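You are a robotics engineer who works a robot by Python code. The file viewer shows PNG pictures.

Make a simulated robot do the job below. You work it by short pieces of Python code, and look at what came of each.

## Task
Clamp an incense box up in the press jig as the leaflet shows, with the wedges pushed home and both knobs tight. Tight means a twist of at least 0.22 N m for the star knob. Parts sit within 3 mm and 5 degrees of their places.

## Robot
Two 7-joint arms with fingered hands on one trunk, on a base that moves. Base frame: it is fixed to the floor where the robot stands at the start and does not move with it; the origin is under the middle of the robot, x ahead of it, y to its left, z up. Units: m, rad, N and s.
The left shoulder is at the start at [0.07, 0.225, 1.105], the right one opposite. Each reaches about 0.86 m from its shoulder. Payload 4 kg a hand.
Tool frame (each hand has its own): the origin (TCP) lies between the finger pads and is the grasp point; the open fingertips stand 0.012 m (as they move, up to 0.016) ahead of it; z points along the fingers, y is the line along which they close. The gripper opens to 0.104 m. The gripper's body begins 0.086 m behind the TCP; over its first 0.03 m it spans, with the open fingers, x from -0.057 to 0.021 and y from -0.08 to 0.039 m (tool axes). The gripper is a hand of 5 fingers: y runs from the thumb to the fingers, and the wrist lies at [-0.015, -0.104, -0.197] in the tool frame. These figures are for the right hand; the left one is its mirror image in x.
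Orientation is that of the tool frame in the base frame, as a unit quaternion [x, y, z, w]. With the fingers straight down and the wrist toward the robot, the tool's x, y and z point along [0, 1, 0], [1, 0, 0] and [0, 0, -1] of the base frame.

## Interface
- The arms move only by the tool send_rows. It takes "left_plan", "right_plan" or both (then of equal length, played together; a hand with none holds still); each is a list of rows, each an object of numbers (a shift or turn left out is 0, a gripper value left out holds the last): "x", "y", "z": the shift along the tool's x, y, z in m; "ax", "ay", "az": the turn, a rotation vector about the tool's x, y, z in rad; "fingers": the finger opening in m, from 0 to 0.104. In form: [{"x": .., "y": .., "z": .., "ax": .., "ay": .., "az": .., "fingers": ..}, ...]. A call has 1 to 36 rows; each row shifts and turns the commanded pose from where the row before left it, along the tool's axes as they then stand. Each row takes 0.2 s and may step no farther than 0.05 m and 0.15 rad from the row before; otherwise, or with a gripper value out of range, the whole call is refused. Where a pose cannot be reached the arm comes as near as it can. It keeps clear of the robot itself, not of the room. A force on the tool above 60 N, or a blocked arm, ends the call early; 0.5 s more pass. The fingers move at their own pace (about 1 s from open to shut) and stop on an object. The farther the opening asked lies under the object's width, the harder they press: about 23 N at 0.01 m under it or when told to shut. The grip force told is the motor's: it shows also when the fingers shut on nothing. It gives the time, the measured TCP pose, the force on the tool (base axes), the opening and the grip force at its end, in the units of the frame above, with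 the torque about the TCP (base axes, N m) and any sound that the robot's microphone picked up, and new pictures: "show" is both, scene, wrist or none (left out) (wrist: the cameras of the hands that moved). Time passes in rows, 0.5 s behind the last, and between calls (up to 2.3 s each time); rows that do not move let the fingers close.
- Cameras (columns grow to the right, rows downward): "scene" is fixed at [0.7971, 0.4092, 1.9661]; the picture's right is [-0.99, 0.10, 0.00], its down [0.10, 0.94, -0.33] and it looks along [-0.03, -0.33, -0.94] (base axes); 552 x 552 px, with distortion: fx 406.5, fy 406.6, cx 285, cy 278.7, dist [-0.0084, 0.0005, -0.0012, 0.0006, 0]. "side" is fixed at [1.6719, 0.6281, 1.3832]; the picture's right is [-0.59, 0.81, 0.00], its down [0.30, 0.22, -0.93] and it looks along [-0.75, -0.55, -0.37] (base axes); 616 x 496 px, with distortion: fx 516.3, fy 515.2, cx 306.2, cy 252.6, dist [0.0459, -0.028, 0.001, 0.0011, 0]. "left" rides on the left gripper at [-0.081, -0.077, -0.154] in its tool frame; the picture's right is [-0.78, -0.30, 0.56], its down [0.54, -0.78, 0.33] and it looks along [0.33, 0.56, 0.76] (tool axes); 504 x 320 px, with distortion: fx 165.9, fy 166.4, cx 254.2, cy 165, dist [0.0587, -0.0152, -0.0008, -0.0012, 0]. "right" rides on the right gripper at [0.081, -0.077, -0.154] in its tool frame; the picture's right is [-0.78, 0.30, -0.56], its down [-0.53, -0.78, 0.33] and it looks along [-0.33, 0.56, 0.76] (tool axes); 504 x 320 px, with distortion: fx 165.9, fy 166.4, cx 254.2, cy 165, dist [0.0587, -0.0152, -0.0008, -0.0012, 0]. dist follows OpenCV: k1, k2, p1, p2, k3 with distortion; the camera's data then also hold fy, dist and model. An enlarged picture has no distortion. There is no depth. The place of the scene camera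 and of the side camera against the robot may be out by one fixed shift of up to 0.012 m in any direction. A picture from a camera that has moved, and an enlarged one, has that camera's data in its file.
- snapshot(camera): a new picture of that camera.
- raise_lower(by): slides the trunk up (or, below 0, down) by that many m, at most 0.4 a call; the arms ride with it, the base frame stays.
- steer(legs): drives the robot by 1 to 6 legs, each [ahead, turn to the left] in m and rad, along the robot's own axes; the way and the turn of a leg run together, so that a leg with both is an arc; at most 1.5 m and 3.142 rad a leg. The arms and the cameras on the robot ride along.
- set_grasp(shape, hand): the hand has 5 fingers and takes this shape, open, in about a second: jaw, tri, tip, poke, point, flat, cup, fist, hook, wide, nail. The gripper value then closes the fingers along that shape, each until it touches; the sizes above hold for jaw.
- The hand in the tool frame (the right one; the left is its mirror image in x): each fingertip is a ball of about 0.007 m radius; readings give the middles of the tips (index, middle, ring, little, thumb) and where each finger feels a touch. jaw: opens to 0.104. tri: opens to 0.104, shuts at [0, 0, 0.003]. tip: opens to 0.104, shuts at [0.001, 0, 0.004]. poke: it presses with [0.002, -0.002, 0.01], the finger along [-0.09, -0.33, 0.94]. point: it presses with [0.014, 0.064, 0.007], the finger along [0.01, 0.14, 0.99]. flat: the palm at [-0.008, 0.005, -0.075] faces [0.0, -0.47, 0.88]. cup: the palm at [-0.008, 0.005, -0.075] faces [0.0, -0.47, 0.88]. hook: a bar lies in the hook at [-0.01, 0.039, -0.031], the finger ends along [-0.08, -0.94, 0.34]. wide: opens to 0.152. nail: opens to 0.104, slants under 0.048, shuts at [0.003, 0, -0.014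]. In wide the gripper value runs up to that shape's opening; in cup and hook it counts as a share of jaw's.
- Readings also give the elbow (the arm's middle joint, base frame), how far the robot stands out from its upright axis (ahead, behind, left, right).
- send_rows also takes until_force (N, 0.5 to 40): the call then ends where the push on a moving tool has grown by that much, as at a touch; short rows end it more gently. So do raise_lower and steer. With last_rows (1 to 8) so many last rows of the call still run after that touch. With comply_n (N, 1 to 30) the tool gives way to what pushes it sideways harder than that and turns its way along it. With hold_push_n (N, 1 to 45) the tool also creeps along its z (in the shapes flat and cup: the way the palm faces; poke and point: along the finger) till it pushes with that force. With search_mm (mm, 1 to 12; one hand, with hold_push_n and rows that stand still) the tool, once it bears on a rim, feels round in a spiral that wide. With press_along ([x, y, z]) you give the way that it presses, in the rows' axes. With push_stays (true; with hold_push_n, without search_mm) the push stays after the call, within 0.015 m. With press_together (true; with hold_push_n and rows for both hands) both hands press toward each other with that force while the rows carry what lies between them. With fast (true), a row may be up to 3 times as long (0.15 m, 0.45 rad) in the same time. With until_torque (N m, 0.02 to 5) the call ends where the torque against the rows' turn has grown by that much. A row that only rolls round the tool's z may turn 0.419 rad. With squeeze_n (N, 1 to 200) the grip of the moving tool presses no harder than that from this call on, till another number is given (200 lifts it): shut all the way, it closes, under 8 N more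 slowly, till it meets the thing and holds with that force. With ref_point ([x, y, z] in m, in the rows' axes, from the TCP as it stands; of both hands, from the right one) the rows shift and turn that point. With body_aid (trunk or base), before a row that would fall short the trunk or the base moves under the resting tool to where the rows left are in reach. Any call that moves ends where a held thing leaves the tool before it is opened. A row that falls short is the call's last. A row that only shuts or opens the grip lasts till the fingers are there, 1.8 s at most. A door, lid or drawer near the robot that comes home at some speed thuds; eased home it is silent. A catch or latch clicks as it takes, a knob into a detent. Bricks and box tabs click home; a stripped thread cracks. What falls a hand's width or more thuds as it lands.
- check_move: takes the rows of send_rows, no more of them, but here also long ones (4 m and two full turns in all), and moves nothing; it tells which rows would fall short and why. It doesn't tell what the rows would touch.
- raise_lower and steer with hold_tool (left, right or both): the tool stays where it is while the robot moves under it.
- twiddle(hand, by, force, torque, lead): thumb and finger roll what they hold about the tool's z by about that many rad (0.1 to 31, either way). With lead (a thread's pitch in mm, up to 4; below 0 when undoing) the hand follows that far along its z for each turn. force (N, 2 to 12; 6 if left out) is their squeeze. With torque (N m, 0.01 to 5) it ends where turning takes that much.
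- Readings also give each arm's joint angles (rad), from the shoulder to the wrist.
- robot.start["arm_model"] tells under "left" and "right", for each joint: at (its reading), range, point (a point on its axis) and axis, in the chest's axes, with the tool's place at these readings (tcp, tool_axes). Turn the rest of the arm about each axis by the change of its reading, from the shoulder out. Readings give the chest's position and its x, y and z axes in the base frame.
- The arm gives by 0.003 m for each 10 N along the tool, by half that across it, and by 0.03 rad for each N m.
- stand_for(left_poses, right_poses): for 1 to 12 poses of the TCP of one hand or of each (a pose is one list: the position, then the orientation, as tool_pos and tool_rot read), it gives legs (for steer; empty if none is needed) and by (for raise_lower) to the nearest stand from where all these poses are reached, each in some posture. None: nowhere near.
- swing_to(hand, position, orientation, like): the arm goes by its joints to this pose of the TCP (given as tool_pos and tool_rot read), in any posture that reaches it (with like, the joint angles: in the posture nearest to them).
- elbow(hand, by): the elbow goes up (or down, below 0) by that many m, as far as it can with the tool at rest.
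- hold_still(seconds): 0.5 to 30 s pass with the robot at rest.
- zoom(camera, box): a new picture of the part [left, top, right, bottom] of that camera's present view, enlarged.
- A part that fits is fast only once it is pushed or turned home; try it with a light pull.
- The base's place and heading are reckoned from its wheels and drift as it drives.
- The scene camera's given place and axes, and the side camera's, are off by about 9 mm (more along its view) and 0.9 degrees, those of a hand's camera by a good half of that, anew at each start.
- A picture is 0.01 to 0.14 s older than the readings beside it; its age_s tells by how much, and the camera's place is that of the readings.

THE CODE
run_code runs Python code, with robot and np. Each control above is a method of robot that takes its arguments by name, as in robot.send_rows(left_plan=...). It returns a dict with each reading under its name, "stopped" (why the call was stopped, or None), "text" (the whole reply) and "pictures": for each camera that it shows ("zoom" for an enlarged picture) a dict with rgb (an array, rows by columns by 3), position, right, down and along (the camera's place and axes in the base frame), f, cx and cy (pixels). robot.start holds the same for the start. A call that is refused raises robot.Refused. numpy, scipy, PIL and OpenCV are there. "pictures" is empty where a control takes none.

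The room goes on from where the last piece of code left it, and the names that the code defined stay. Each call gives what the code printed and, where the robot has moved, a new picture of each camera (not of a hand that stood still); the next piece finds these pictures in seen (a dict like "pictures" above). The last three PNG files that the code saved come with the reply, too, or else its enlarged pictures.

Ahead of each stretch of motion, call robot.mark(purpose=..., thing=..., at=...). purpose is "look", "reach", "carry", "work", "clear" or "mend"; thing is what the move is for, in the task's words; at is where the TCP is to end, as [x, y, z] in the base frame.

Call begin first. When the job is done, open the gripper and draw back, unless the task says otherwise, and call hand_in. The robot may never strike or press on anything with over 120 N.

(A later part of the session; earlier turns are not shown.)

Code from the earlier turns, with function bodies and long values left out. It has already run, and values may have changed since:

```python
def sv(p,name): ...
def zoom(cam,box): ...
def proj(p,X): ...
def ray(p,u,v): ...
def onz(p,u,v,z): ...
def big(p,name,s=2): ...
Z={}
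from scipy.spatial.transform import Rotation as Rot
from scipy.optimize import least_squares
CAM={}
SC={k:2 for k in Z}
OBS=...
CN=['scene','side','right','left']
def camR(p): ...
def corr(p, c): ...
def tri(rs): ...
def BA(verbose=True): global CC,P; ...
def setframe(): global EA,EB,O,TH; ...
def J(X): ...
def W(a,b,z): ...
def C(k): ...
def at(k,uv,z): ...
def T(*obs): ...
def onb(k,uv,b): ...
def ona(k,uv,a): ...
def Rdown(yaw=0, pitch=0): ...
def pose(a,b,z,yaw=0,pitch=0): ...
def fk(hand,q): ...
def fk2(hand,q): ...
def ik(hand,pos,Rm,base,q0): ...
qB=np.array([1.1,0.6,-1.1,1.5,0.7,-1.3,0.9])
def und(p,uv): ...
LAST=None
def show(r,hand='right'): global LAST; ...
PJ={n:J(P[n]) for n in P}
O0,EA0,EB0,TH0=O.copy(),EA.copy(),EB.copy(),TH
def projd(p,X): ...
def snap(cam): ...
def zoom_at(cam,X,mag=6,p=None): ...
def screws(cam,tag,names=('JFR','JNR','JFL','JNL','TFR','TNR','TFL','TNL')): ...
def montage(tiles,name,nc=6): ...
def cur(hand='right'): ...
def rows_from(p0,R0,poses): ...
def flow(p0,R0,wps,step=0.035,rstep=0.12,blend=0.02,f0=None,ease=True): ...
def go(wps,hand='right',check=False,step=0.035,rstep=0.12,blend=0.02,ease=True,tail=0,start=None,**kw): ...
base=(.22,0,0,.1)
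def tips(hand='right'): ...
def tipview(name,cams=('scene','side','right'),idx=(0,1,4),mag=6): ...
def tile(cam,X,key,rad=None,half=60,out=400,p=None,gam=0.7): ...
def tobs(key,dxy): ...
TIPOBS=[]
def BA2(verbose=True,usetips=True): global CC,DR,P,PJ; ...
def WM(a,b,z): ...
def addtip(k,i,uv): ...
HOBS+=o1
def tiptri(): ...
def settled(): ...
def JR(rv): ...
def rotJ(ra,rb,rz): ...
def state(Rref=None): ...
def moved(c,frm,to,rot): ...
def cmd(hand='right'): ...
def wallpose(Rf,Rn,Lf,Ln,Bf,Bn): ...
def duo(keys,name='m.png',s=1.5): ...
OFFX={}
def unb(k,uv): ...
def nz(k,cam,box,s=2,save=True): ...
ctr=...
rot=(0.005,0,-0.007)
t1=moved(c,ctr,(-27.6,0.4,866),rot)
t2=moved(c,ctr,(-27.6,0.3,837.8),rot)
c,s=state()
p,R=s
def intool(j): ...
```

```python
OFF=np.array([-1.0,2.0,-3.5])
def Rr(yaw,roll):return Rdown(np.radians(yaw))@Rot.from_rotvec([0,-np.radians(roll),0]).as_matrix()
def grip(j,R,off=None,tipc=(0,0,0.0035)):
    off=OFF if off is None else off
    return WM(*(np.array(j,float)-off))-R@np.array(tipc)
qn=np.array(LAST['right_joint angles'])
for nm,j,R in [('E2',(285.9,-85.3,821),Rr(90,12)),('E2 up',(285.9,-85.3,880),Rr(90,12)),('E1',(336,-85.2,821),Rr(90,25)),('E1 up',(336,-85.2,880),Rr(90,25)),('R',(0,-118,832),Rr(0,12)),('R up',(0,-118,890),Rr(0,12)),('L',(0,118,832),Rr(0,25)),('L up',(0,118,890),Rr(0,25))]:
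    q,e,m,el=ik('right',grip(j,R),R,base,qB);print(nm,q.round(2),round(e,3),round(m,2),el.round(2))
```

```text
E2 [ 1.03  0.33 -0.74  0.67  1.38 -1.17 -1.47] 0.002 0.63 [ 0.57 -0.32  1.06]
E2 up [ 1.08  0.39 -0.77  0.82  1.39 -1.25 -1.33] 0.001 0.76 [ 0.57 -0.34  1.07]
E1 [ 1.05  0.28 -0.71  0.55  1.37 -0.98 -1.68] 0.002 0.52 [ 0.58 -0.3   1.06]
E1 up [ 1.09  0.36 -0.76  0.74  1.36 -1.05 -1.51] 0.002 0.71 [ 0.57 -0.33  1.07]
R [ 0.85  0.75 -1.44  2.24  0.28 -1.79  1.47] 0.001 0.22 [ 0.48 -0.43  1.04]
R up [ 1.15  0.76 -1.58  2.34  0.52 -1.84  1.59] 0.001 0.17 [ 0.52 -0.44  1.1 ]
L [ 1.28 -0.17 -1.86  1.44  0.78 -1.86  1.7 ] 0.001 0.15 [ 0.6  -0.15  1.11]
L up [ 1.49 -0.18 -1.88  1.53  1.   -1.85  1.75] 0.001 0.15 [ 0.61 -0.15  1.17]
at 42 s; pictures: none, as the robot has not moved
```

```python
robot.mark(purpose='clear',thing='second long wall',at=list(WM(-20,0,895)))
r=show(robot.send_rows(right_plan=[{'fingers':0.018}]))
c=cmd()
r=go([(c[0]+[0,0,.03],c[1]),(WM(10,-10,900),Rr(8,1))],start=c,step=0.03,blend=0.015)
RE2=Rr(90,12);gE2=grip((285.9,-85.3,821.2),RE2)
robot.mark(purpose='reach',thing='end wall',at=list(gE2))
r=show(robot.set_grasp(shape='tip',hand='right'));print(r['right_fingertips'])
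c=cmd()
r=go([(gE2+[0,0,.075],RE2,0.074),(gE2+[0,0,.022],RE2,0.074)],start=c,step=0.035,rstep=0.14,blend=0.02)
print(r['right_fingertips'],r['right_joint angles'])
c,s=state(RE2)
tipview('b',cams=('scene','right','side'),idx=(0,4))
```

```text
t 43.1 stop None J [-26.3   0.6 839.6] F [-0.5, 0.1, 0.6] Tq [0.0, 0.01, -0.02] open 0.0176 grip 0.0
{'left_mean force': [-0.11, -0.15, 0.02], 'right_mean force': [0.23, 0.16, 0.83], "right joints allow a turn about the tool's z of": [1.047, -1.745]}
t 44.6 stop None J [  9.   -9.3 900.1] F [-0.7, -1.0, 0.7] Tq [0.06, -0.05, 0.01] open 0.0176 grip 0.1
{"right joints allow a turn about the tool's z of": [1.396, -4.363]}
t 45.5 stop None J [  6.9  -8.4 900.8] F [0.0, 0.4, -0.3] Tq [0.04, -0.01, 0.0] open 0.0937 grip 0.0
[[0.0011, 0.0553, 0.0035], [-0.0086, -0.0043, -0.0462], [-0.0253, -0.0068, -0.0555], [-0.0364, -0.0077, -0.0623], [0.001, -0.0592, 0.0024]]
t 49.3 stop None J [285.1 -85.8 849.2] F [0.7, -0.5, -0.7] Tq [0.0, 0.01, -0.01] open 0.0766 grip 0.0
{"right joints allow a turn about the tool's z of": [0.524, -0.349]}
[[-0.0002, 0.0435, 0.0045], [-0.0082, -0.0048, -0.0463], [-0.0253, -0.0068, -0.0555], [-0.0364, -0.0077, -0.0623], [0.0001, -0.0454, 0.0024]] [1.248, 0.457, -1.419, 0.747, 1.97, -0.97, -1.433]
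cmd [285.6 -86.8 849.5] [-0.0007  0.0006 -0.0002]
now [283.5 -88.5 849.1] [ 0.002   0.0009 -0.0022]
scene 0 [542.5 716.3] 27.8
scene 4 [580.1 399.5] 27.2
right 0 [563.4 146.8] 32.2
right 4 [423.7 558.6] 41.9
side 0 [750.  588.3] 36.8
side 4 [490.5 434.2] 35.0
at 49 s; pictures: scene, right, side, bscene.png, bright.png, bside.png
```

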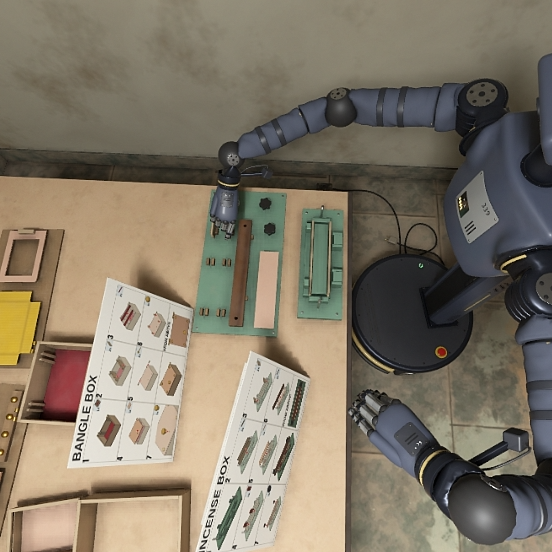

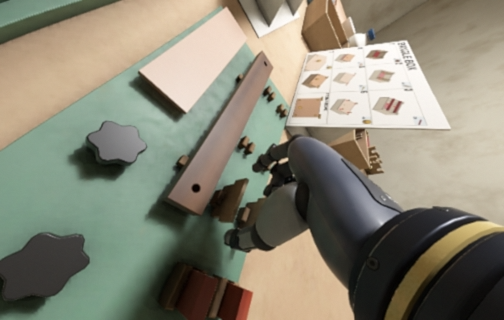

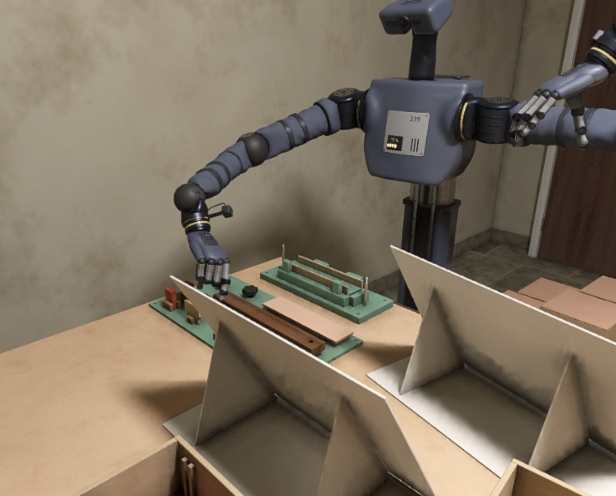

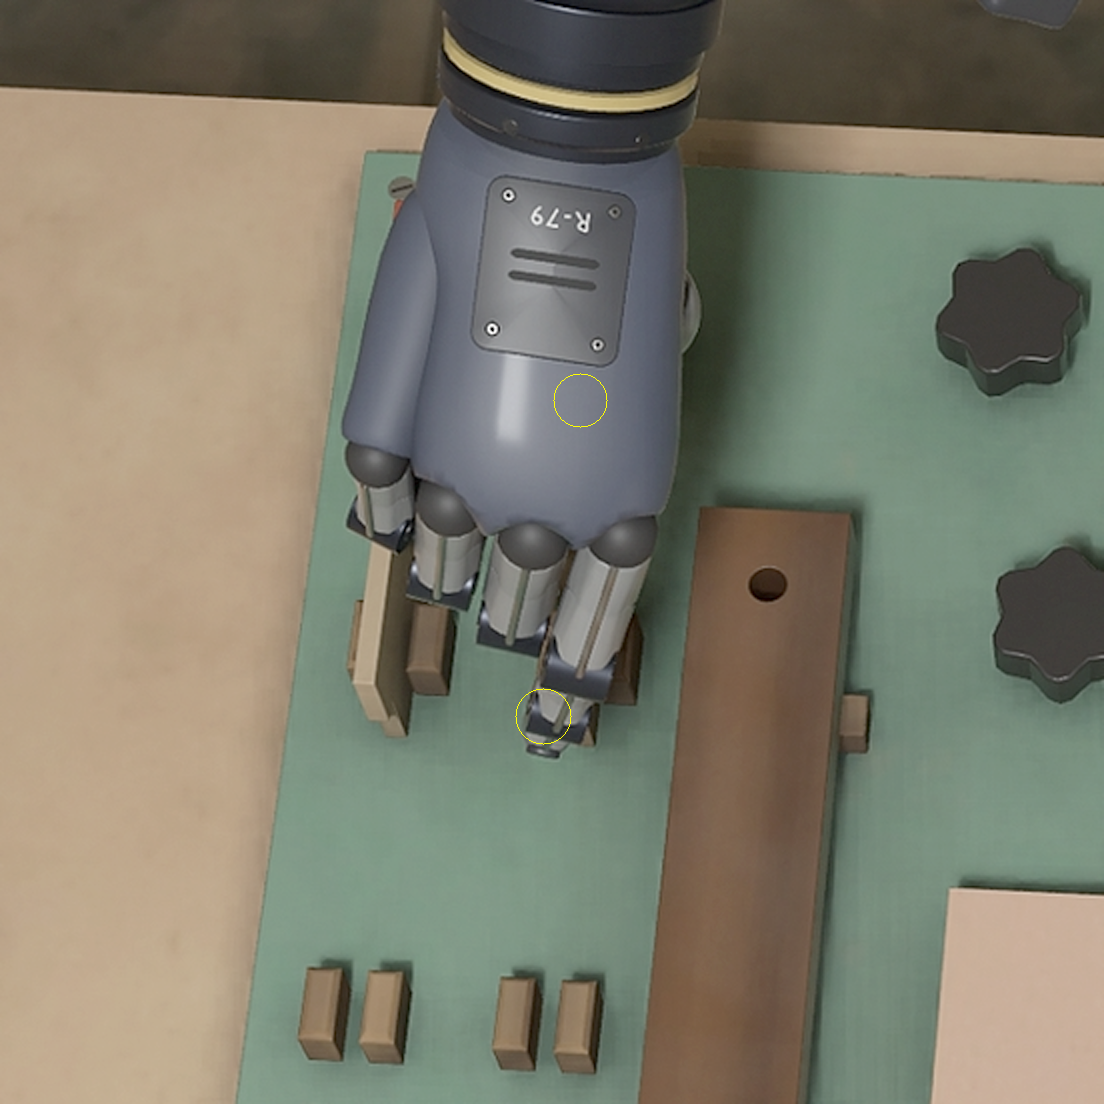

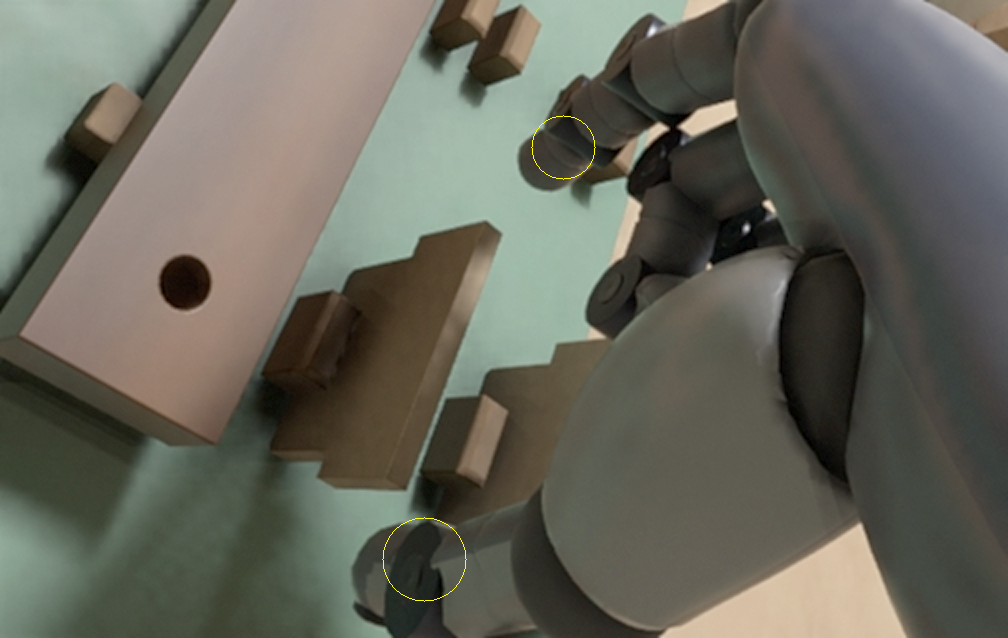

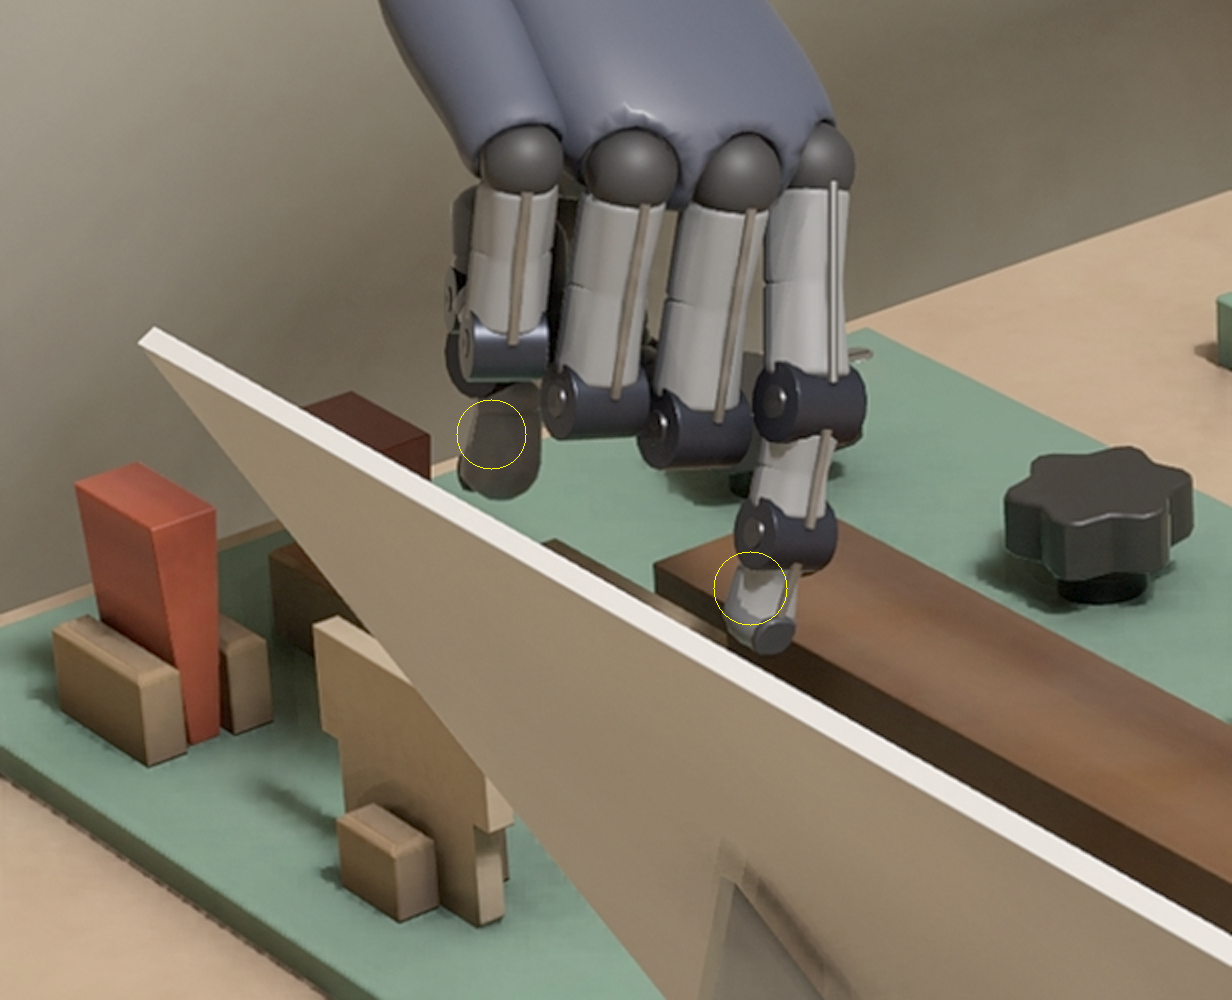

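```python
print('idx',T(('bside',(760,617)),('bright',(549,160)),('bscene',(545,730))),T(('bside',(760,617)),('bscene',(545,730))),(J(tips()[0])*1000).round(1))
print('thumb',T(('bside',(499,458)),('bright',(394,567))),(J(tips()[4])*1000).round(1))
print('E2 corners in hand cam',at('bright',(488,221),.8287),at('bright',(501,234),.8287),at('bright',(390,485),.8287),at('bright',(406,489),.8287),'hole',at('bright',(185,282),.8131))
ts=[tile('right',W(*PJ['HR']),'rHR',.005,60),tile('right',W(*PJ['HL']),'rHL',.005,30),tile('right',W(*PJ['PNR']),'rPNR',None,40),tile('right',W(*PJ['PFR']),'rPFR',None,40),tile('left',tips()[0],'l0',.007,30),tile('left',tips()[4],'l4',.007,30)]
montage([t for t in ts if t is not None],'m.png',3)
```

```text
idx (array([286.5, -41.8, 838.8]), array([1.6, 2. , 0.5])) (array([285.8, -40.6, 839.4]), array([0.4, 0.4])) [286.1 -42.3 844.8]
thumb (array([ 284. , -132.8,  840.9]), array([0.9, 0.9])) [ 285.6 -131.2  846.9]
E2 corners in hand cam [285.7928 -58.9848 828.7   ] [290.3277 -59.4446 828.7   ] [ 286.5779 -118.3711  828.7   ] [ 290.3657 -117.5053  828.7   ] hole [ 238.4159 -101.1877  813.1   ]
at 49 s; pictures: m.png
```

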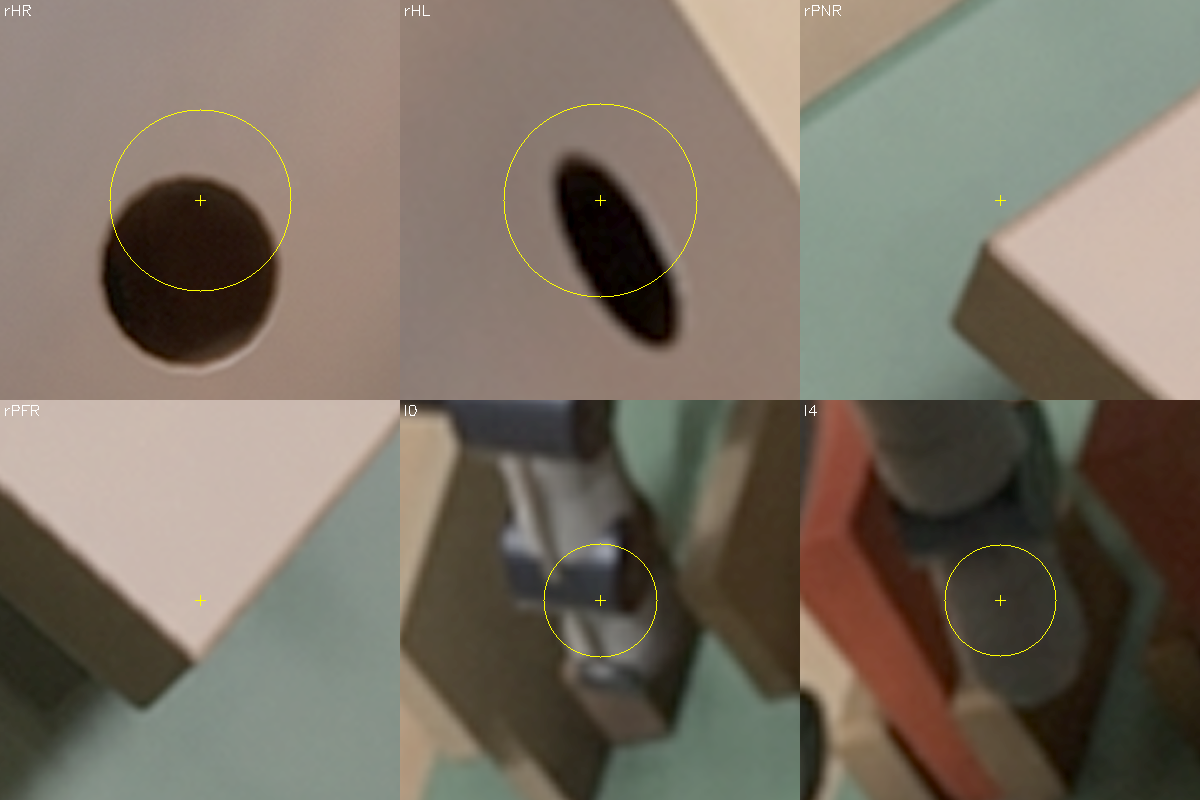

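```python
for key,n,d in [('rHR','HR',(-10,71)),('rHL','HL',(16,50)),('rPNR','PNR',(-13,41)),('rPFR','PFR',(-4,62))]:
    o=tobs(key,d);o['n']=n;o['tag']='p5';HOBS.append(o)
tp=tips()
addtip('bside',0,(760,617));addtip('bside',4,(499,458));addtip('bright',0,(549,160));addtip('bright',4,(394,567));addtip('bscene',0,(545,730))
for key,i,d in [('l4',4,(27,45)),('l0',0,(20,35))]:
    o=tobs(key,d);o['i']=i;o['R']=cur()[1];TIPOBS.append(o)
import inspect
keep=(dict(CC),dict(P))
def BA3(ut=1.0):
    global CC,P,PJ,DR,TZ
    names=sorted(P);N=len(names)
    tags=sorted({(o['tag'],o['cam']) for o in HOBS})
    def res(x,det=False):
        cc={c:x[6*i:6*i+6] for i,c in enumerate(CN)}
        dr=x[24:28];tz=x[28:30];pts={n:x[30+3*i:33+3*i] for i,n in enumerate(names)}
        ps={t:x[30+3*N+6*i:36+3*N+6*i] for i,t in enumerate(tags)}
        Rd=Rot.from_rotvec([0,0,dr[3]]).as_matrix();r=[];D=[]
        for k in OBS:
            q=corr(Z0[k],cc[CAM0[k]]);ns=list(OBS[k]);X=np.array([pts[n] for n in ns])
            if CAM0[k] in('right','left'):X=X@Rd.T+dr[:3]
            e=proj(q,X)-OBSPX[k];r+=list(e.ravel()/0.6);D+=[(k,n,ee) for n,ee in zip(ns,e)]
        for o in HOBS:
            e=proj(corr(o['z'],cc[o['cam']]+ps[(o['tag'],o['cam'])]),pts[o['n']])[0]-o['uv'];r+=list(e/0.7);D.append((o['tag']+o['cam'],o['n'],e))
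        for o in TIPOBS:
            X=o['X']+o['R'][:,2]*tz[0 if o['i']<4 else 1];q=corr(o['z'],cc[o['cam']])
            e=(proj(q,X)[0]-o['uv'])*np.linalg.norm(X-q['position'])/q['f']*1000;r+=list(e/1.0*ut);D.append((o['tag'],'tip mm',e))
        for c in CN:r+=list(cc[c][:3]/(0.008 if c in('scene','side') else 0.0035))+list(cc[c][3:]/(0.010 if c in('scene','side') else 0.0055))
        for t in tags:r+=list(ps[t][:3]/0.0007)+list(ps[t][3:]/0.002)
        r+=list(dr/[.003,.003,.001,.004])+list(tz/0.002)
        for g in [['JFR','JNR','JFL','JNL'],['TFR','TNR','TFL','TNL'],['SR','SL'],['HR','HL'],['PFR','PNR','PFL','PNL'],['CFR','CFL','CNL','CNR']]:
            z=np.array([pts[n][2] for n in g]);r+=list((z-z.mean())/0.0002)
        if det:return cc,pts,D,dr,tz
        return np.array(r)
    x0=np.concatenate([np.ravel([CC[c] for c in CN]),np.zeros(6),np.ravel([P[n] for n in names]),np.zeros(6*len(tags))])
    s_=least_squares(res,x0,x_scale=0.01,max_nfev=8)
    CC,P,D,DR,TZ=res(s_.x,True);setframe();PJ={n:J(P[n]) for n in P}
    cov=np.linalg.inv(s_.jac.T@s_.jac);i=30+3*names.index('SL')
    print('cost',s_.cost,len(s_.fun),'drive',DR,'tz',TZ,'sd SL',np.sqrt(np.diag(cov)[i:i+3]))
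    for c in CN:print(c,CC[c])
    print('O',O,'TH',np.degrees(TH),'dO',(O-O0)@EA,(O-O0)@EB)
    for n in ['SL','SR','JFL','TFL','TFR','HL','PFL']:print(n,(PJ[n]*1000).round(1))
    for k,n,e in D:
        if np.linalg.norm(e)>1.5:print(k,n,e.round(1))
Z0={k:Z[k] for k in OBS};CAM0={k:CAM[k] for k in OBS};OBSPX={k:np.array([unb(k,OBS[k][n]) for n in OBS[k]]) for k in OBS}
BA3()
```

```text
cost 70.57830664714481 350 drive [-0.0002 -0.0015 -0.0008  0.0019] tz [-0.0011 -0.0002] sd SL [0.0005 0.0006 0.0013]
scene [-0.0031 -0.0088  0.0105  0.0046 -0.0064  0.0113]
side [ 0.0051  0.0058  0.0038  0.0008 -0.0022 -0.0064]
right [ 0.0067 -0.0024 -0.0037 -0.0047  0.0053 -0.0003]
left [ 0.002  -0.0021 -0.0001  0.      0.0043 -0.0115]
O [ 0.6543 -0.057   0.    ] TH -9.599843308671433 dO 0.0017706419660283561 -0.0030486807048220425
SL [  0.1 148.  873.4]
SR [  -0.1 -148.   873.3]
JFL [ 46.  164.9 798.1]
TFL [353.  227.8 788.2]
TFR [ 353.  -228.3  788.3]
HL [235.7 198.1 818. ]
PFL [183.7 219.7 805.2]
l1 CFR [-1.6  0. ]
l1 CNL [-1.4  0.7]
r0 tip mm [-1.9  0.7]
r4 tip mm [-1.5  1.1]
l0 tip mm [2.2 1. ]
l4 tip mm [2.9 0.4]
bright1 tip mm [ 1.6 -0.5]
bside0 tip mm [ 0.1 -1.7]
bright0 tip mm [ 0.1 -1.9]
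bright4 tip mm [ 1.7 -0.8]
l4 tip mm [-1.9 -1.2]
l0 tip mm [-1.4 -0.7]
at 49 s; pictures: none, as the robot has not moved
```

```python
OFF=np.zeros(3);R0=Rdown()
for nm,a,b in [('core ch FL',(240,741),(594,698)),('core ch NL',(594,758),(811,599)),('core top FL',(263,713),(591,668)),('fence ch NL',(190,782),(594,736)),('stop ch FR',(195,787),(601,735)),('stop bot FL',(185,940),(672,924)),('post ch NL',(191,563),(482,492)),('post ch FR',(98,415),(308,476)),('back top FR',(736,252),(524,366)),('back top FL',(732,466),(683,428)),('stud top',(436,885),(909,388))]:
    print(nm,*T(('j3',a),('s2',b)))
for nm,a,b in [('w FL',(221,246),(365,307)),('w NR',(289,146),(344,207)),('wb FL',(267,340),(423,624)),('e FR',(217,432),(602,446)),('w2 NL',(470,256),(775,167))]:print(nm,*T(('t1',a),('s3',b)))
zt=.8337
E1=np.mean([at('t1',u,zt) for u in [(217,432),(239,433),(190,637),(213,638)]],0);E2=np.mean([at('t1',u,zt) for u in [(413,441),(435,442),(388,646),(411,647)]],0)
W1=np.mean([at('t1',u,.8375) for u in [(221,246),(277,248),(234,145),(289,146)]],0);W2=np.mean([at('t1',u,.8375) for u in [(426,153),(482,155),(414,253),(470,256)]],0)
print(E1,E2,W1,W2)
print('near wall',T(('d2',(1219,403)),('d3',(1052,667))),T(('d1',(442,380)),('d3',(181,325))))
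print('idx',T(('bside',(760,617)),('bright',(549,160)),('bscene',(545,730))),(J(tips()[0])*1000).round(1))
print('thumb',T(('bside',(499,458)),('bright',(394,567))),(J(tips()[4])*1000).round(1))
print('E2 corners in hand cam',at('bright',(488,221),zt),at('bright',(501,234),zt),at('bright',(390,485),zt),at('bright',(406,489),zt))
print((J(c[0])*1000).round(1))
```

```text
core ch FL [ 23.  114.5 823.2] [0.1 0.1]
core ch NL [-23.8 114.  822.6] [0. 0.]
core top FL [ 20.2 111.3 825.7] [0.1 0.1]
fence ch NL [ 29.3 120.1 821.6] [0.1 0.1]
stop ch FR [ 28.6 120.7 821.7] [0.1 0.1]
stop bot FL [ 28.4 134.8 797.9] [0. 0.]
post ch NL [ 31.3  99.9 852.2] [0.2 0.2]
post ch FR [ 44.3  79.9 852. ] [0. 0.]
back top FR [-40.4  44.7 831. ] [0. 0.]
back top FL [-40.5  75.2 831.1] [0.1 0.1]
stud top [ -0.4 147.9 873.6] [0.1 0.1]
w FL [ 341.7 -164.9  837.8] [0. 0.]
w NR [ 327.4 -194.9  837.8] [0.2 0.2]
wb FL [ 338.  -165.   788.7] [0.3 0.3]
e FR [ 337.4 -113.6  834.2] [0. 0.]
w2 NL [ 277.5 -165.3  837.7] [0.2 0.2]
[334.6474 -85.1862 833.7   ] [284.7889 -85.3148 833.7   ] [ 334.7003 -180.1344  837.5   ] [ 284.853  -180.3904  837.5   ]
near wall (array([-24.8, 114.8, 844.1]), array([0.2, 0.2])) (array([ -24.8, -113.8,  843.9]), array([0.1, 0.1]))
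idx (array([285.2, -40.9, 844.4]), array([0.8, 0.8, 0.1])) [284.5 -40.5 844.8]
thumb (array([ 283.1, -130.5,  846.2]), array([0.2, 0.2])) [ 283.8 -129.4  846.9]
E2 corners in hand cam [284.1913 -56.6176 833.7   ] [288.7012 -57.066  833.7   ] [ 284.9783 -115.5717  833.7   ] [ 288.745  -114.7088  833.7   ]
[283.9 -85.  849.5]
at 49 s; pictures: none, as the robot has not moved
```

```python
t=moved(c,(284.1,-85.3,845.5),(285.1,-85.3,826.6),(0,0,0.008))
r=go([t],start=c,step=0.01)
print(r['right_fingertips'])
tipview('b',cams=('right',),idx=(0,4))
print([(J(t)*1000).round(1) for t in tips()[[0,4]]])
```

```text
t 50.6 stop None J [285.1 -85.5 831. ] F [-1.2, -0.3, 0.7] Tq [0.03, 0.02, 0.0] open 0.0766 grip 0.0
{"right joints allow a turn about the tool's z of": [0.524, -0.175]}
[[-0.0002, 0.0435, 0.0045], [-0.0082, -0.0048, -0.0463], [-0.0253, -0.0068, -0.0555], [-0.0364, -0.0077, -0.0623], [0.0001, -0.0454, 0.0024]]
right 0 [567.6 144.1] 32.3
right 4 [420.9 562. ] 42.2
[array([285.8, -42. , 826.6]), array([ 285.8, -130.9,  828.7])]
at 51 s; pictures: scene, right, side, bright.png
```

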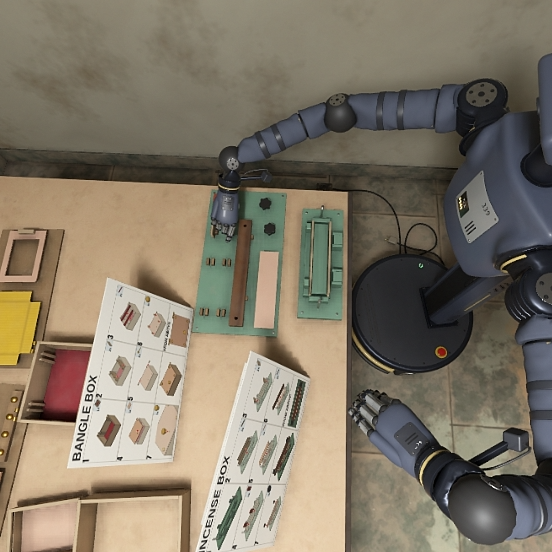

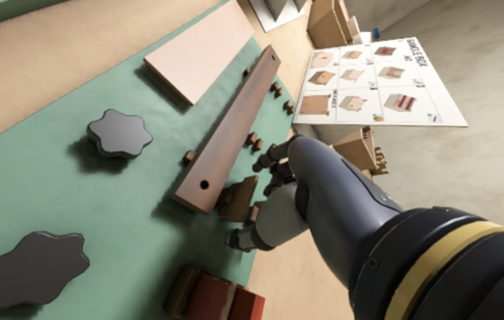

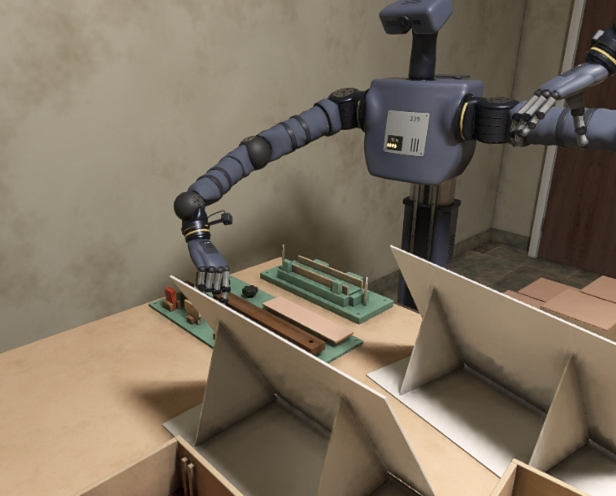

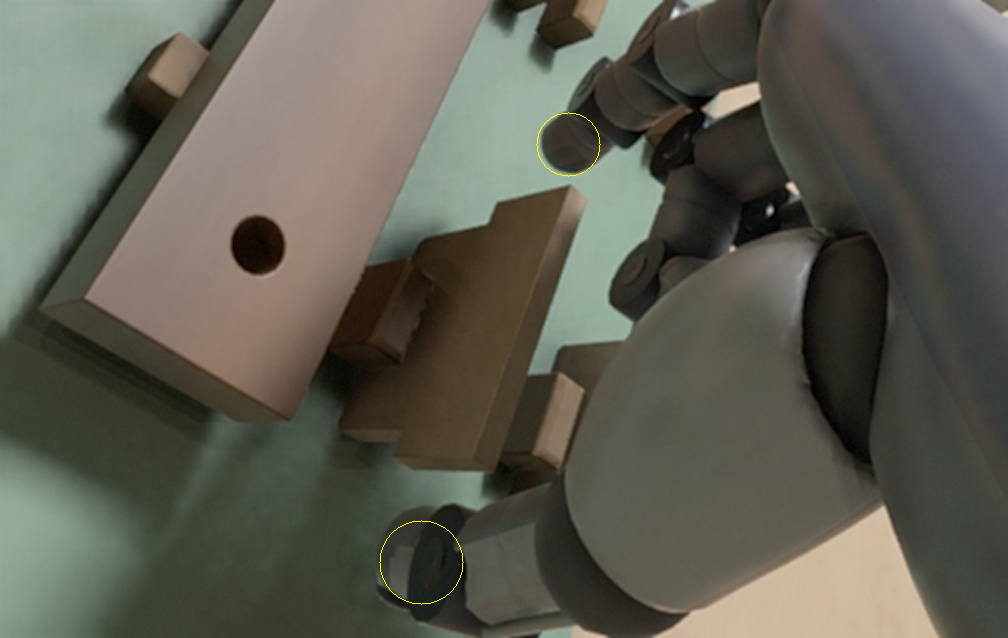

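```python
print(at('bright',(570,185),.8341),at('bright',(587,197),.8341),at('bright',(477,466),.8341),at('bright',(495,470),.8341))
r=show(robot.send_rows(right_plan=[{'fingers':0.04}],squeeze_n=12))
print(r['right_fingertips'])
p,R=cur()
print([(J(p+R@np.array(t))*1000).round(1) for t in r.get('right_touch',[]) if t is not None])
tipview('b',cams=('right',),idx=(0,4))
```

```text
[284.3551 -55.6482 834.1   ] [289.6162 -55.0189 834.1   ] [ 285.9384 -114.2732  834.1   ] [ 290.0138 -113.1744  834.1   ]
t 51.9 stop None J [285.2 -85.6 831.3] F [-0.5, 0.2, 0.3] Tq [0.02, 0.0, 0.01] open 0.052 grip 12.4
{'left_mean force': [-0.17, 0.11, 0.06], 'right_mean force': [0.16, -0.07, 0.05], 'right_touch': [[-0.0002, 0.0289, 0.004], None, None, None, [-0.0003, -0.0296, 0.0035]], "right joints allow a turn about the tool's z of": [0.524, -0.175]}
[[-0.0003, 0.0336, 0.0038], [-0.0092, -0.0035, -0.0528], [-0.0247, -0.0071, -0.0603], [-0.0361, -0.0079, -0.0655], [-0.0001, -0.0344, 0.0028]]
[array([286. , -56.7, 827.4]), array([ 286.4, -115.2,  828. ])]
right 0 [556.1 180.1] 33.2
right 4 [443.7 496.9] 40.6
at 52 s; pictures: scene, right, side, bright.png
```

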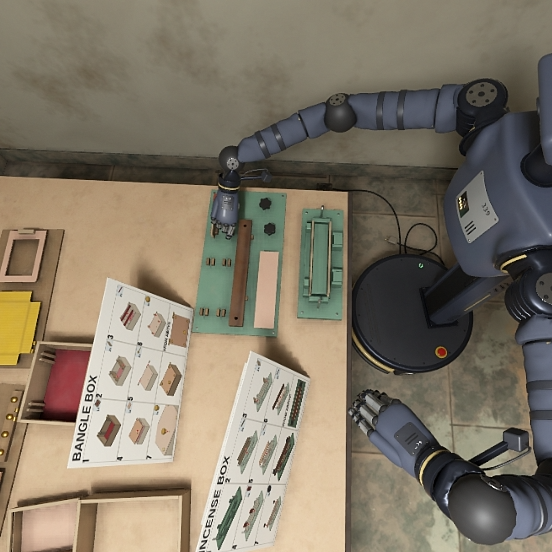

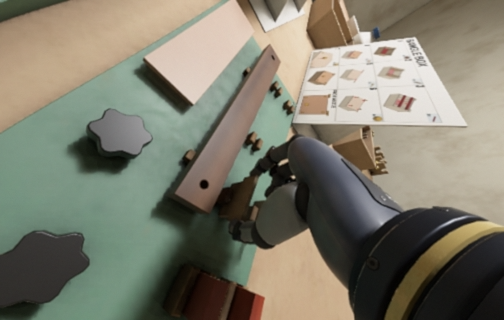

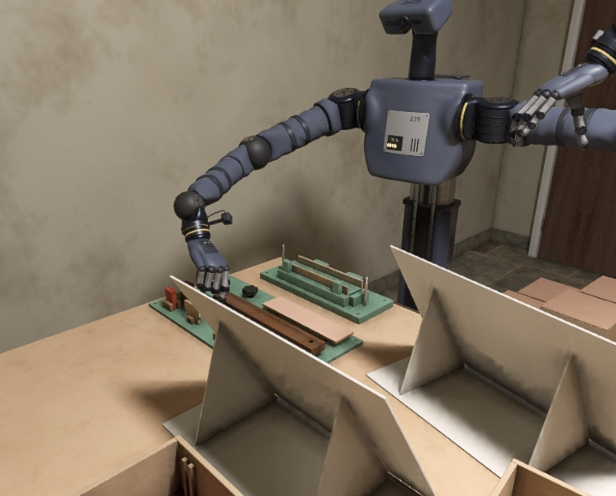

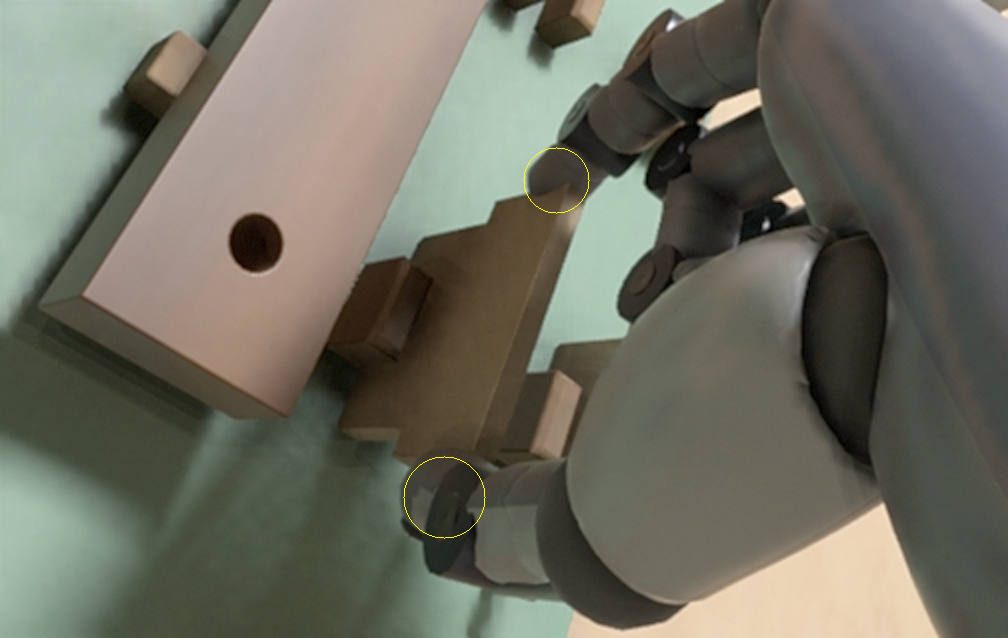

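```python
c=cmd()
RR=Rr(0,12)
robot.mark(purpose='carry',thing='end wall',at=list(grip((-0.5,-117.4,837),RR)))
r=go([(c[0]+[0,0,.078],c[1]),(grip((70,-112,908),RR),RR),(grip((-0.5,-117.4,906),RR),RR),(grip((-0.5,-117.4,873),RR),RR)],start=c,step=0.03,rstep=0.14,blend=0.018)
print(r['right_fingertips'])
c,s=state(RR)
nz('d1','scene',[300,195,345,240]);nz('d3','side',[262,228,322,276]);z=zoom_at('right',WM(0,-117,845),mag=4);Z['dr']=z;CAM['dr']='right';SC['dr']=2;big(z,'dr.png')
```

```text
t 56.4 stop None J [  -0.4 -115.3  875.4] F [-0.3, 0.6, 0.5] Tq [-0.02, 0.01, 0.0] open 0.0511 grip 11.9
{'right_touch': [[0.0001, 0.0288, 0.0039], None, None, None, [-0.0019, -0.0287, 0.0028]], "right joints allow a turn about the tool's z of": [1.222, -4.538]}
[[-0.0003, 0.0336, 0.0038], [-0.0087, -0.0015, -0.0595], [-0.0245, -0.0038, -0.0652], [-0.0373, -0.0057, -0.071], [-0.0008, -0.0342, 0.0032]]
cmd [  -0.6 -116.2  876. ] [ 0.0006 -0.0004 -0.0002]
now [  -0.4 -112.9  874.4] [ 0.0035 -0.001   0.0002]
at 56 s; pictures: scene, right, side, d1.png, d3.png, dr.png
```

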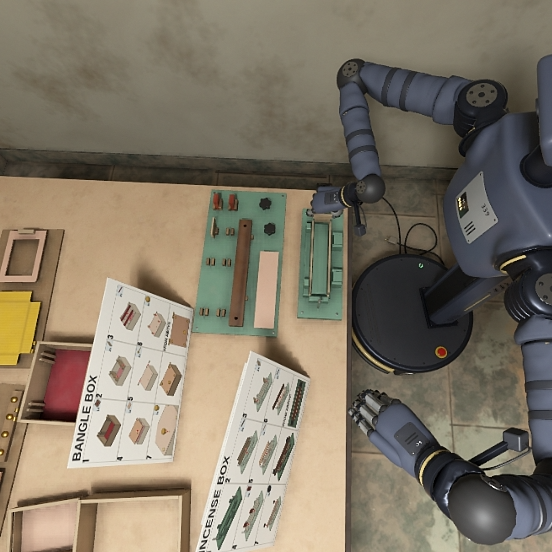

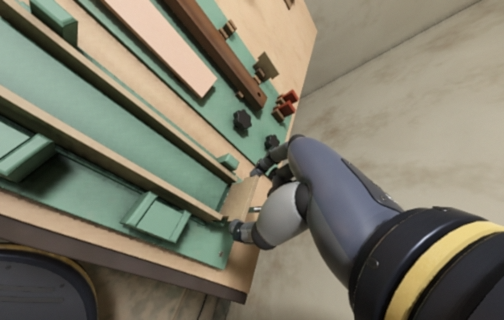

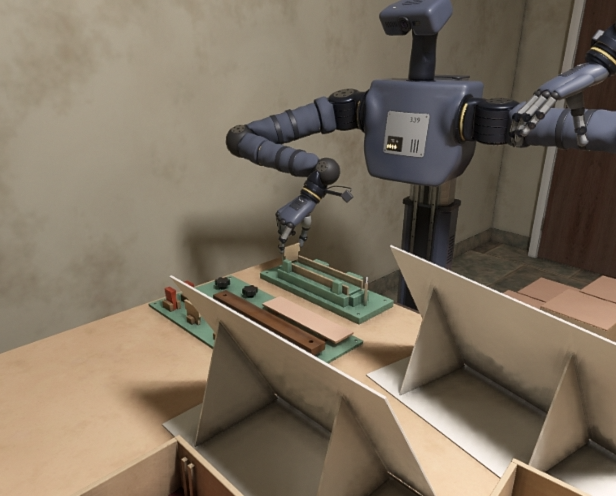

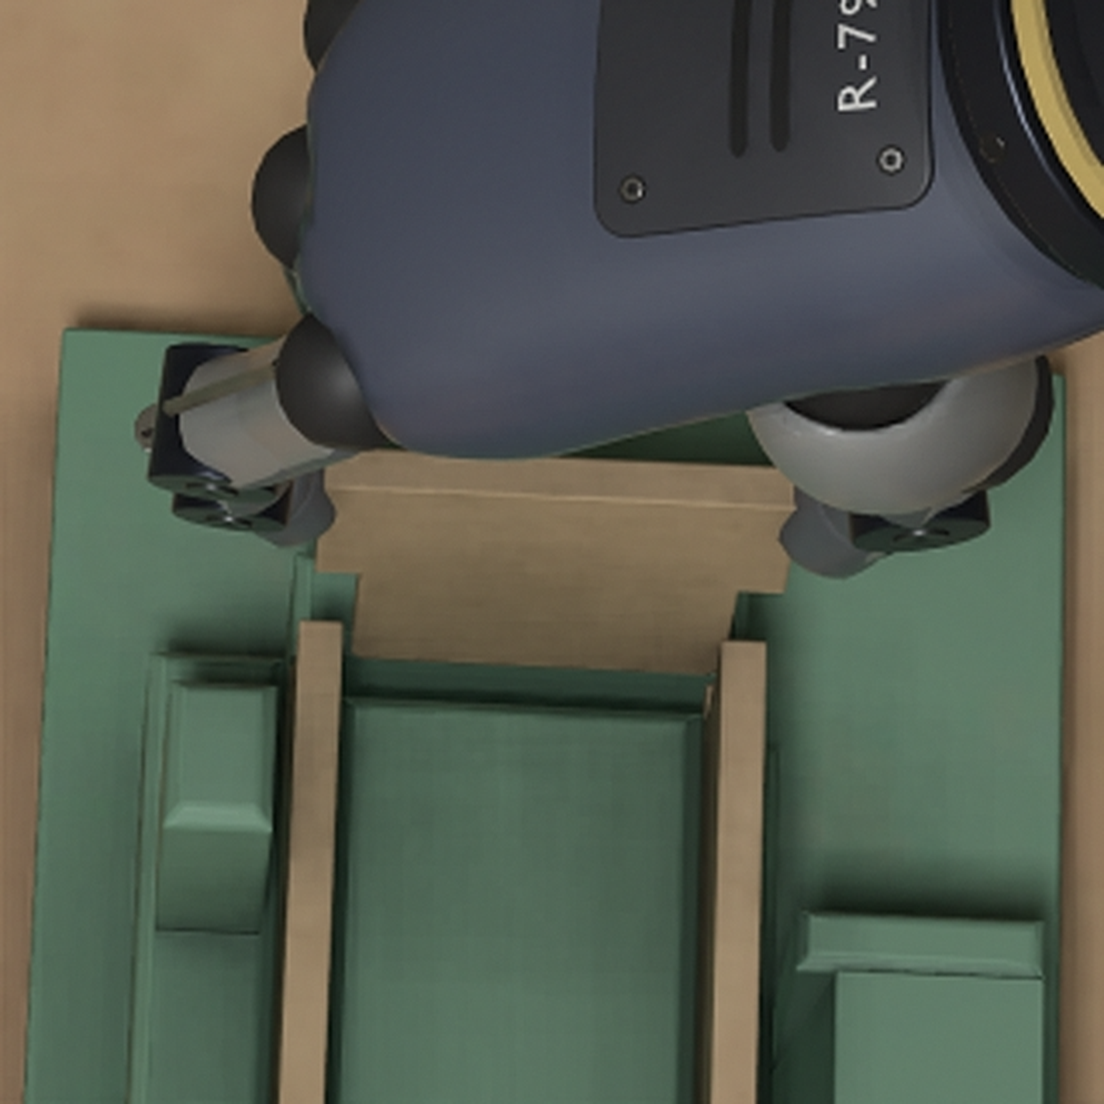

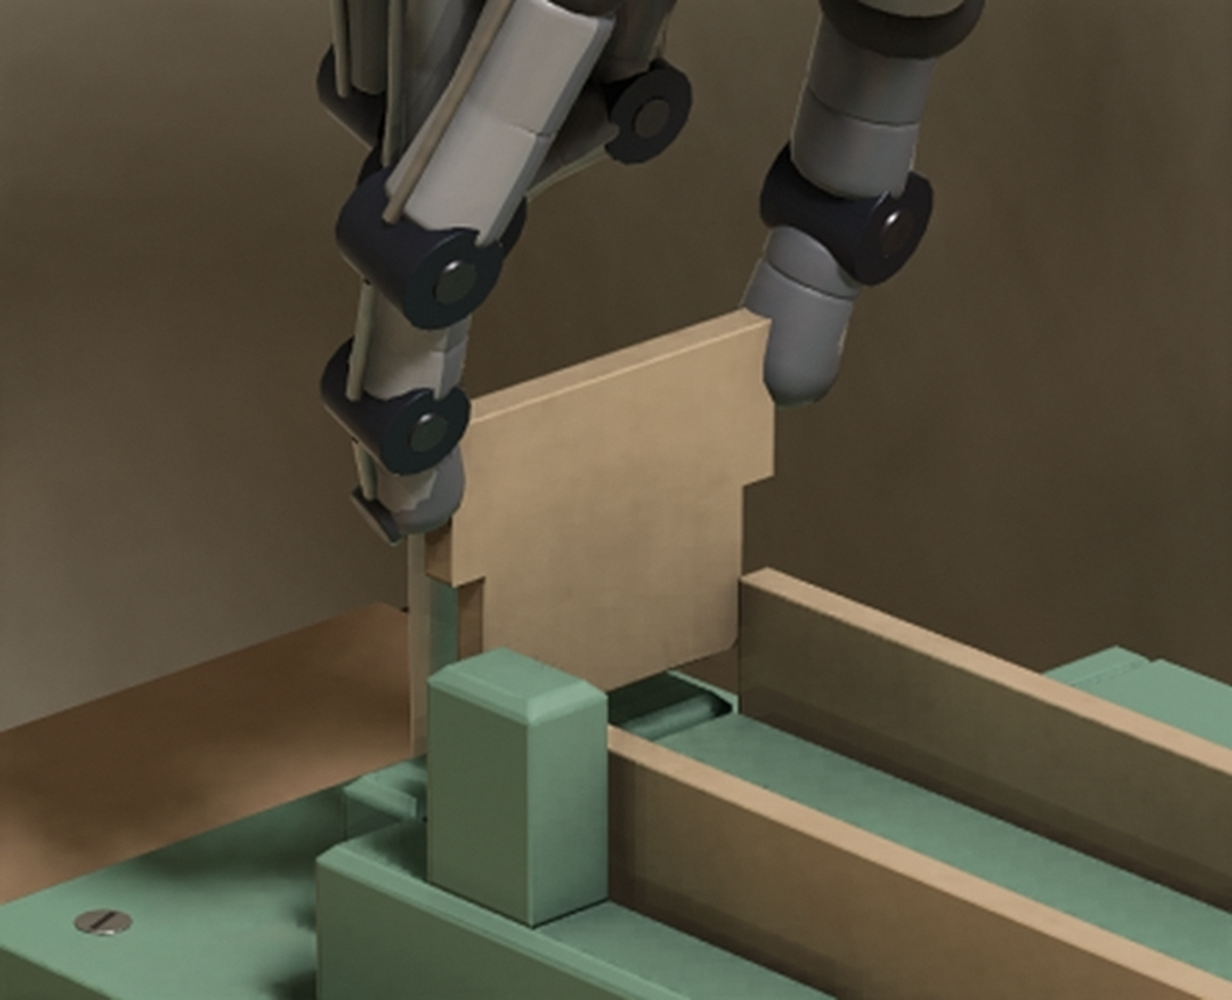

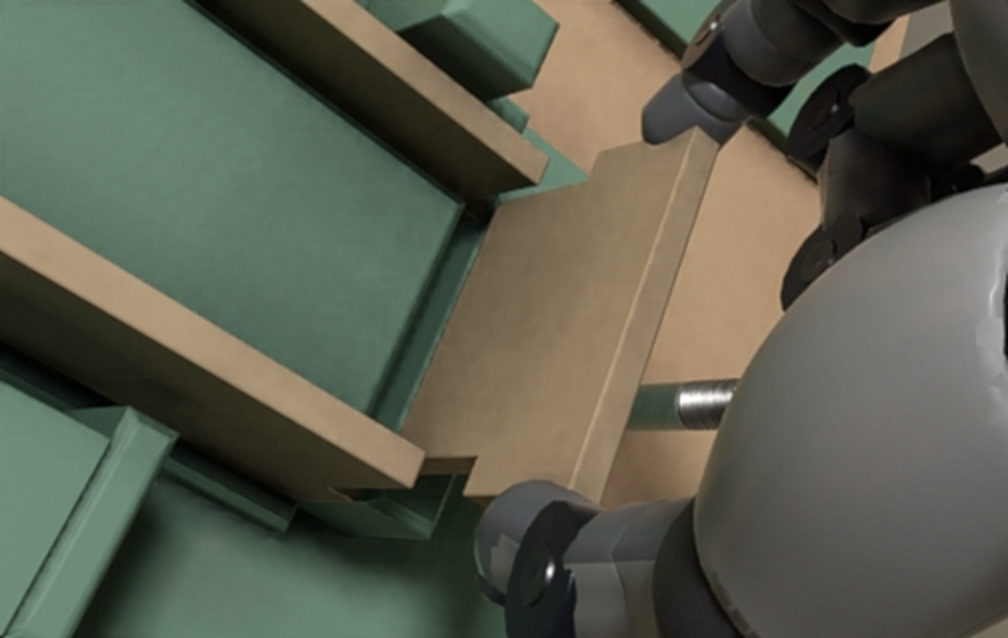

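```python
OFFX['dr']=0
for n,o in [('top near in',[('d1',(795,508)),('d3',(771,320))]),('top near out',[('d1',(795,467)),('d3',(745,309))]),('tab near',[('d1',(784,593)),('d3',(773,475))]),('tab far',[('d1',(316,572)),('d3',(453,586))]),('notch near',[('d1',(737,592)),('d3',(744,485))]),('notch far',[('d1',(361,574)),('d3',(484,577))]),('top far in',[('d1',(324,487)),('dr',(697,127))]),('tab far r',[('d1',(316,572)),('dr',(598,153))]),('near wall end in',[('d1',(722,641)),('d3',(741,577))]),('near wall end out',[('d1',(767,643)),('d3',(767,568))])]:print(n,*T(*o))
print('far wall end',at('d1',(299,620),.844),at('d1',(342,622),.844),'core',at('d1',(345,697),.823),at('d1',(703,714),.823))
print('bottom edge',onb('d3',(608,693),-.115),onb('d3',(728,648),-.115),at('d1',(356,657),.833),at('d1',(715,675),.833))
```

```text
top near in [ -29.6 -113.6  879.7] [0. 0.]
top near out [ -29.5 -118.9  879.9] [0.2 0.2]
tab near [ -30.4 -114.   857.1] [0. 0.]
tab far [  27.4 -114.   857. ] [0.1 0.1]
notch near [ -24.7 -113.7  857.3] [0. 0.]
notch far [  21.8 -114.2  856.7] [0.1 0.1]
top far in [  27.7 -112.6  880.5] [0.4 0.4]
tab far r [  27.4 -112.8  858.1] [0.5 0.5]
near wall end in [ -24.1 -113.7  844.2] [0.1 0.1]
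near wall end out [ -29.6 -114.1  843.8] [0.1 0.1]
far wall end [  28.7266 -114.0131  844.    ] [  23.3596 -114.018   844.    ] core [  21.7933 -114.4542  823.    ] [ -23.5533 -114.4574  823.    ]
bottom edge [  -0.9 -115.   833.5] [ -23.  -115.   833.7] [  21.0012 -114.9724  833.    ] [ -24.1398 -114.8361  833.    ]
at 56 s; pictures: none, as the robot has not moved
```

```python
f=(-1.5,-116.7,833.6)
t1=moved(c,f,(-0.5,-117.6,829),(0,0,0));t2=moved(c,f,(-0.5,-117.6,797.0),(0,0,0))
r=go([t1,t2],start=c,step=0.005,blend=0.002,until_force=6)
print(r['right_fingertips'])
nz('d1','scene',[300,195,345,240],save=False);nz('d3','side',[262,236,322,284],save=False);duo(['d1','d3'],s=1.3)
```

```text
t 58.7 stop None J [   1.4 -117.1  840.6] F [-0.5, 0.5, 2.0] Tq [-0.02, -0.04, -0.03] open 0.0511 grip 11.6
{'right_touch': [[-0.0004, 0.0275, 0.0045], None, None, None, [-0.0012, -0.0301, 0.0033]], "right joints allow a turn about the tool's z of": [1.222, -4.538]}
[[-0.0003, 0.0336, 0.0038], [-0.0087, -0.0015, -0.0595], [-0.0245, -0.0038, -0.0652], [-0.0373, -0.0057, -0.071], [-0.0011, -0.0347, 0.0032]]
{'d1': 0, 'd3': 718}
at 59 s; pictures: scene, right, side, m.png
```

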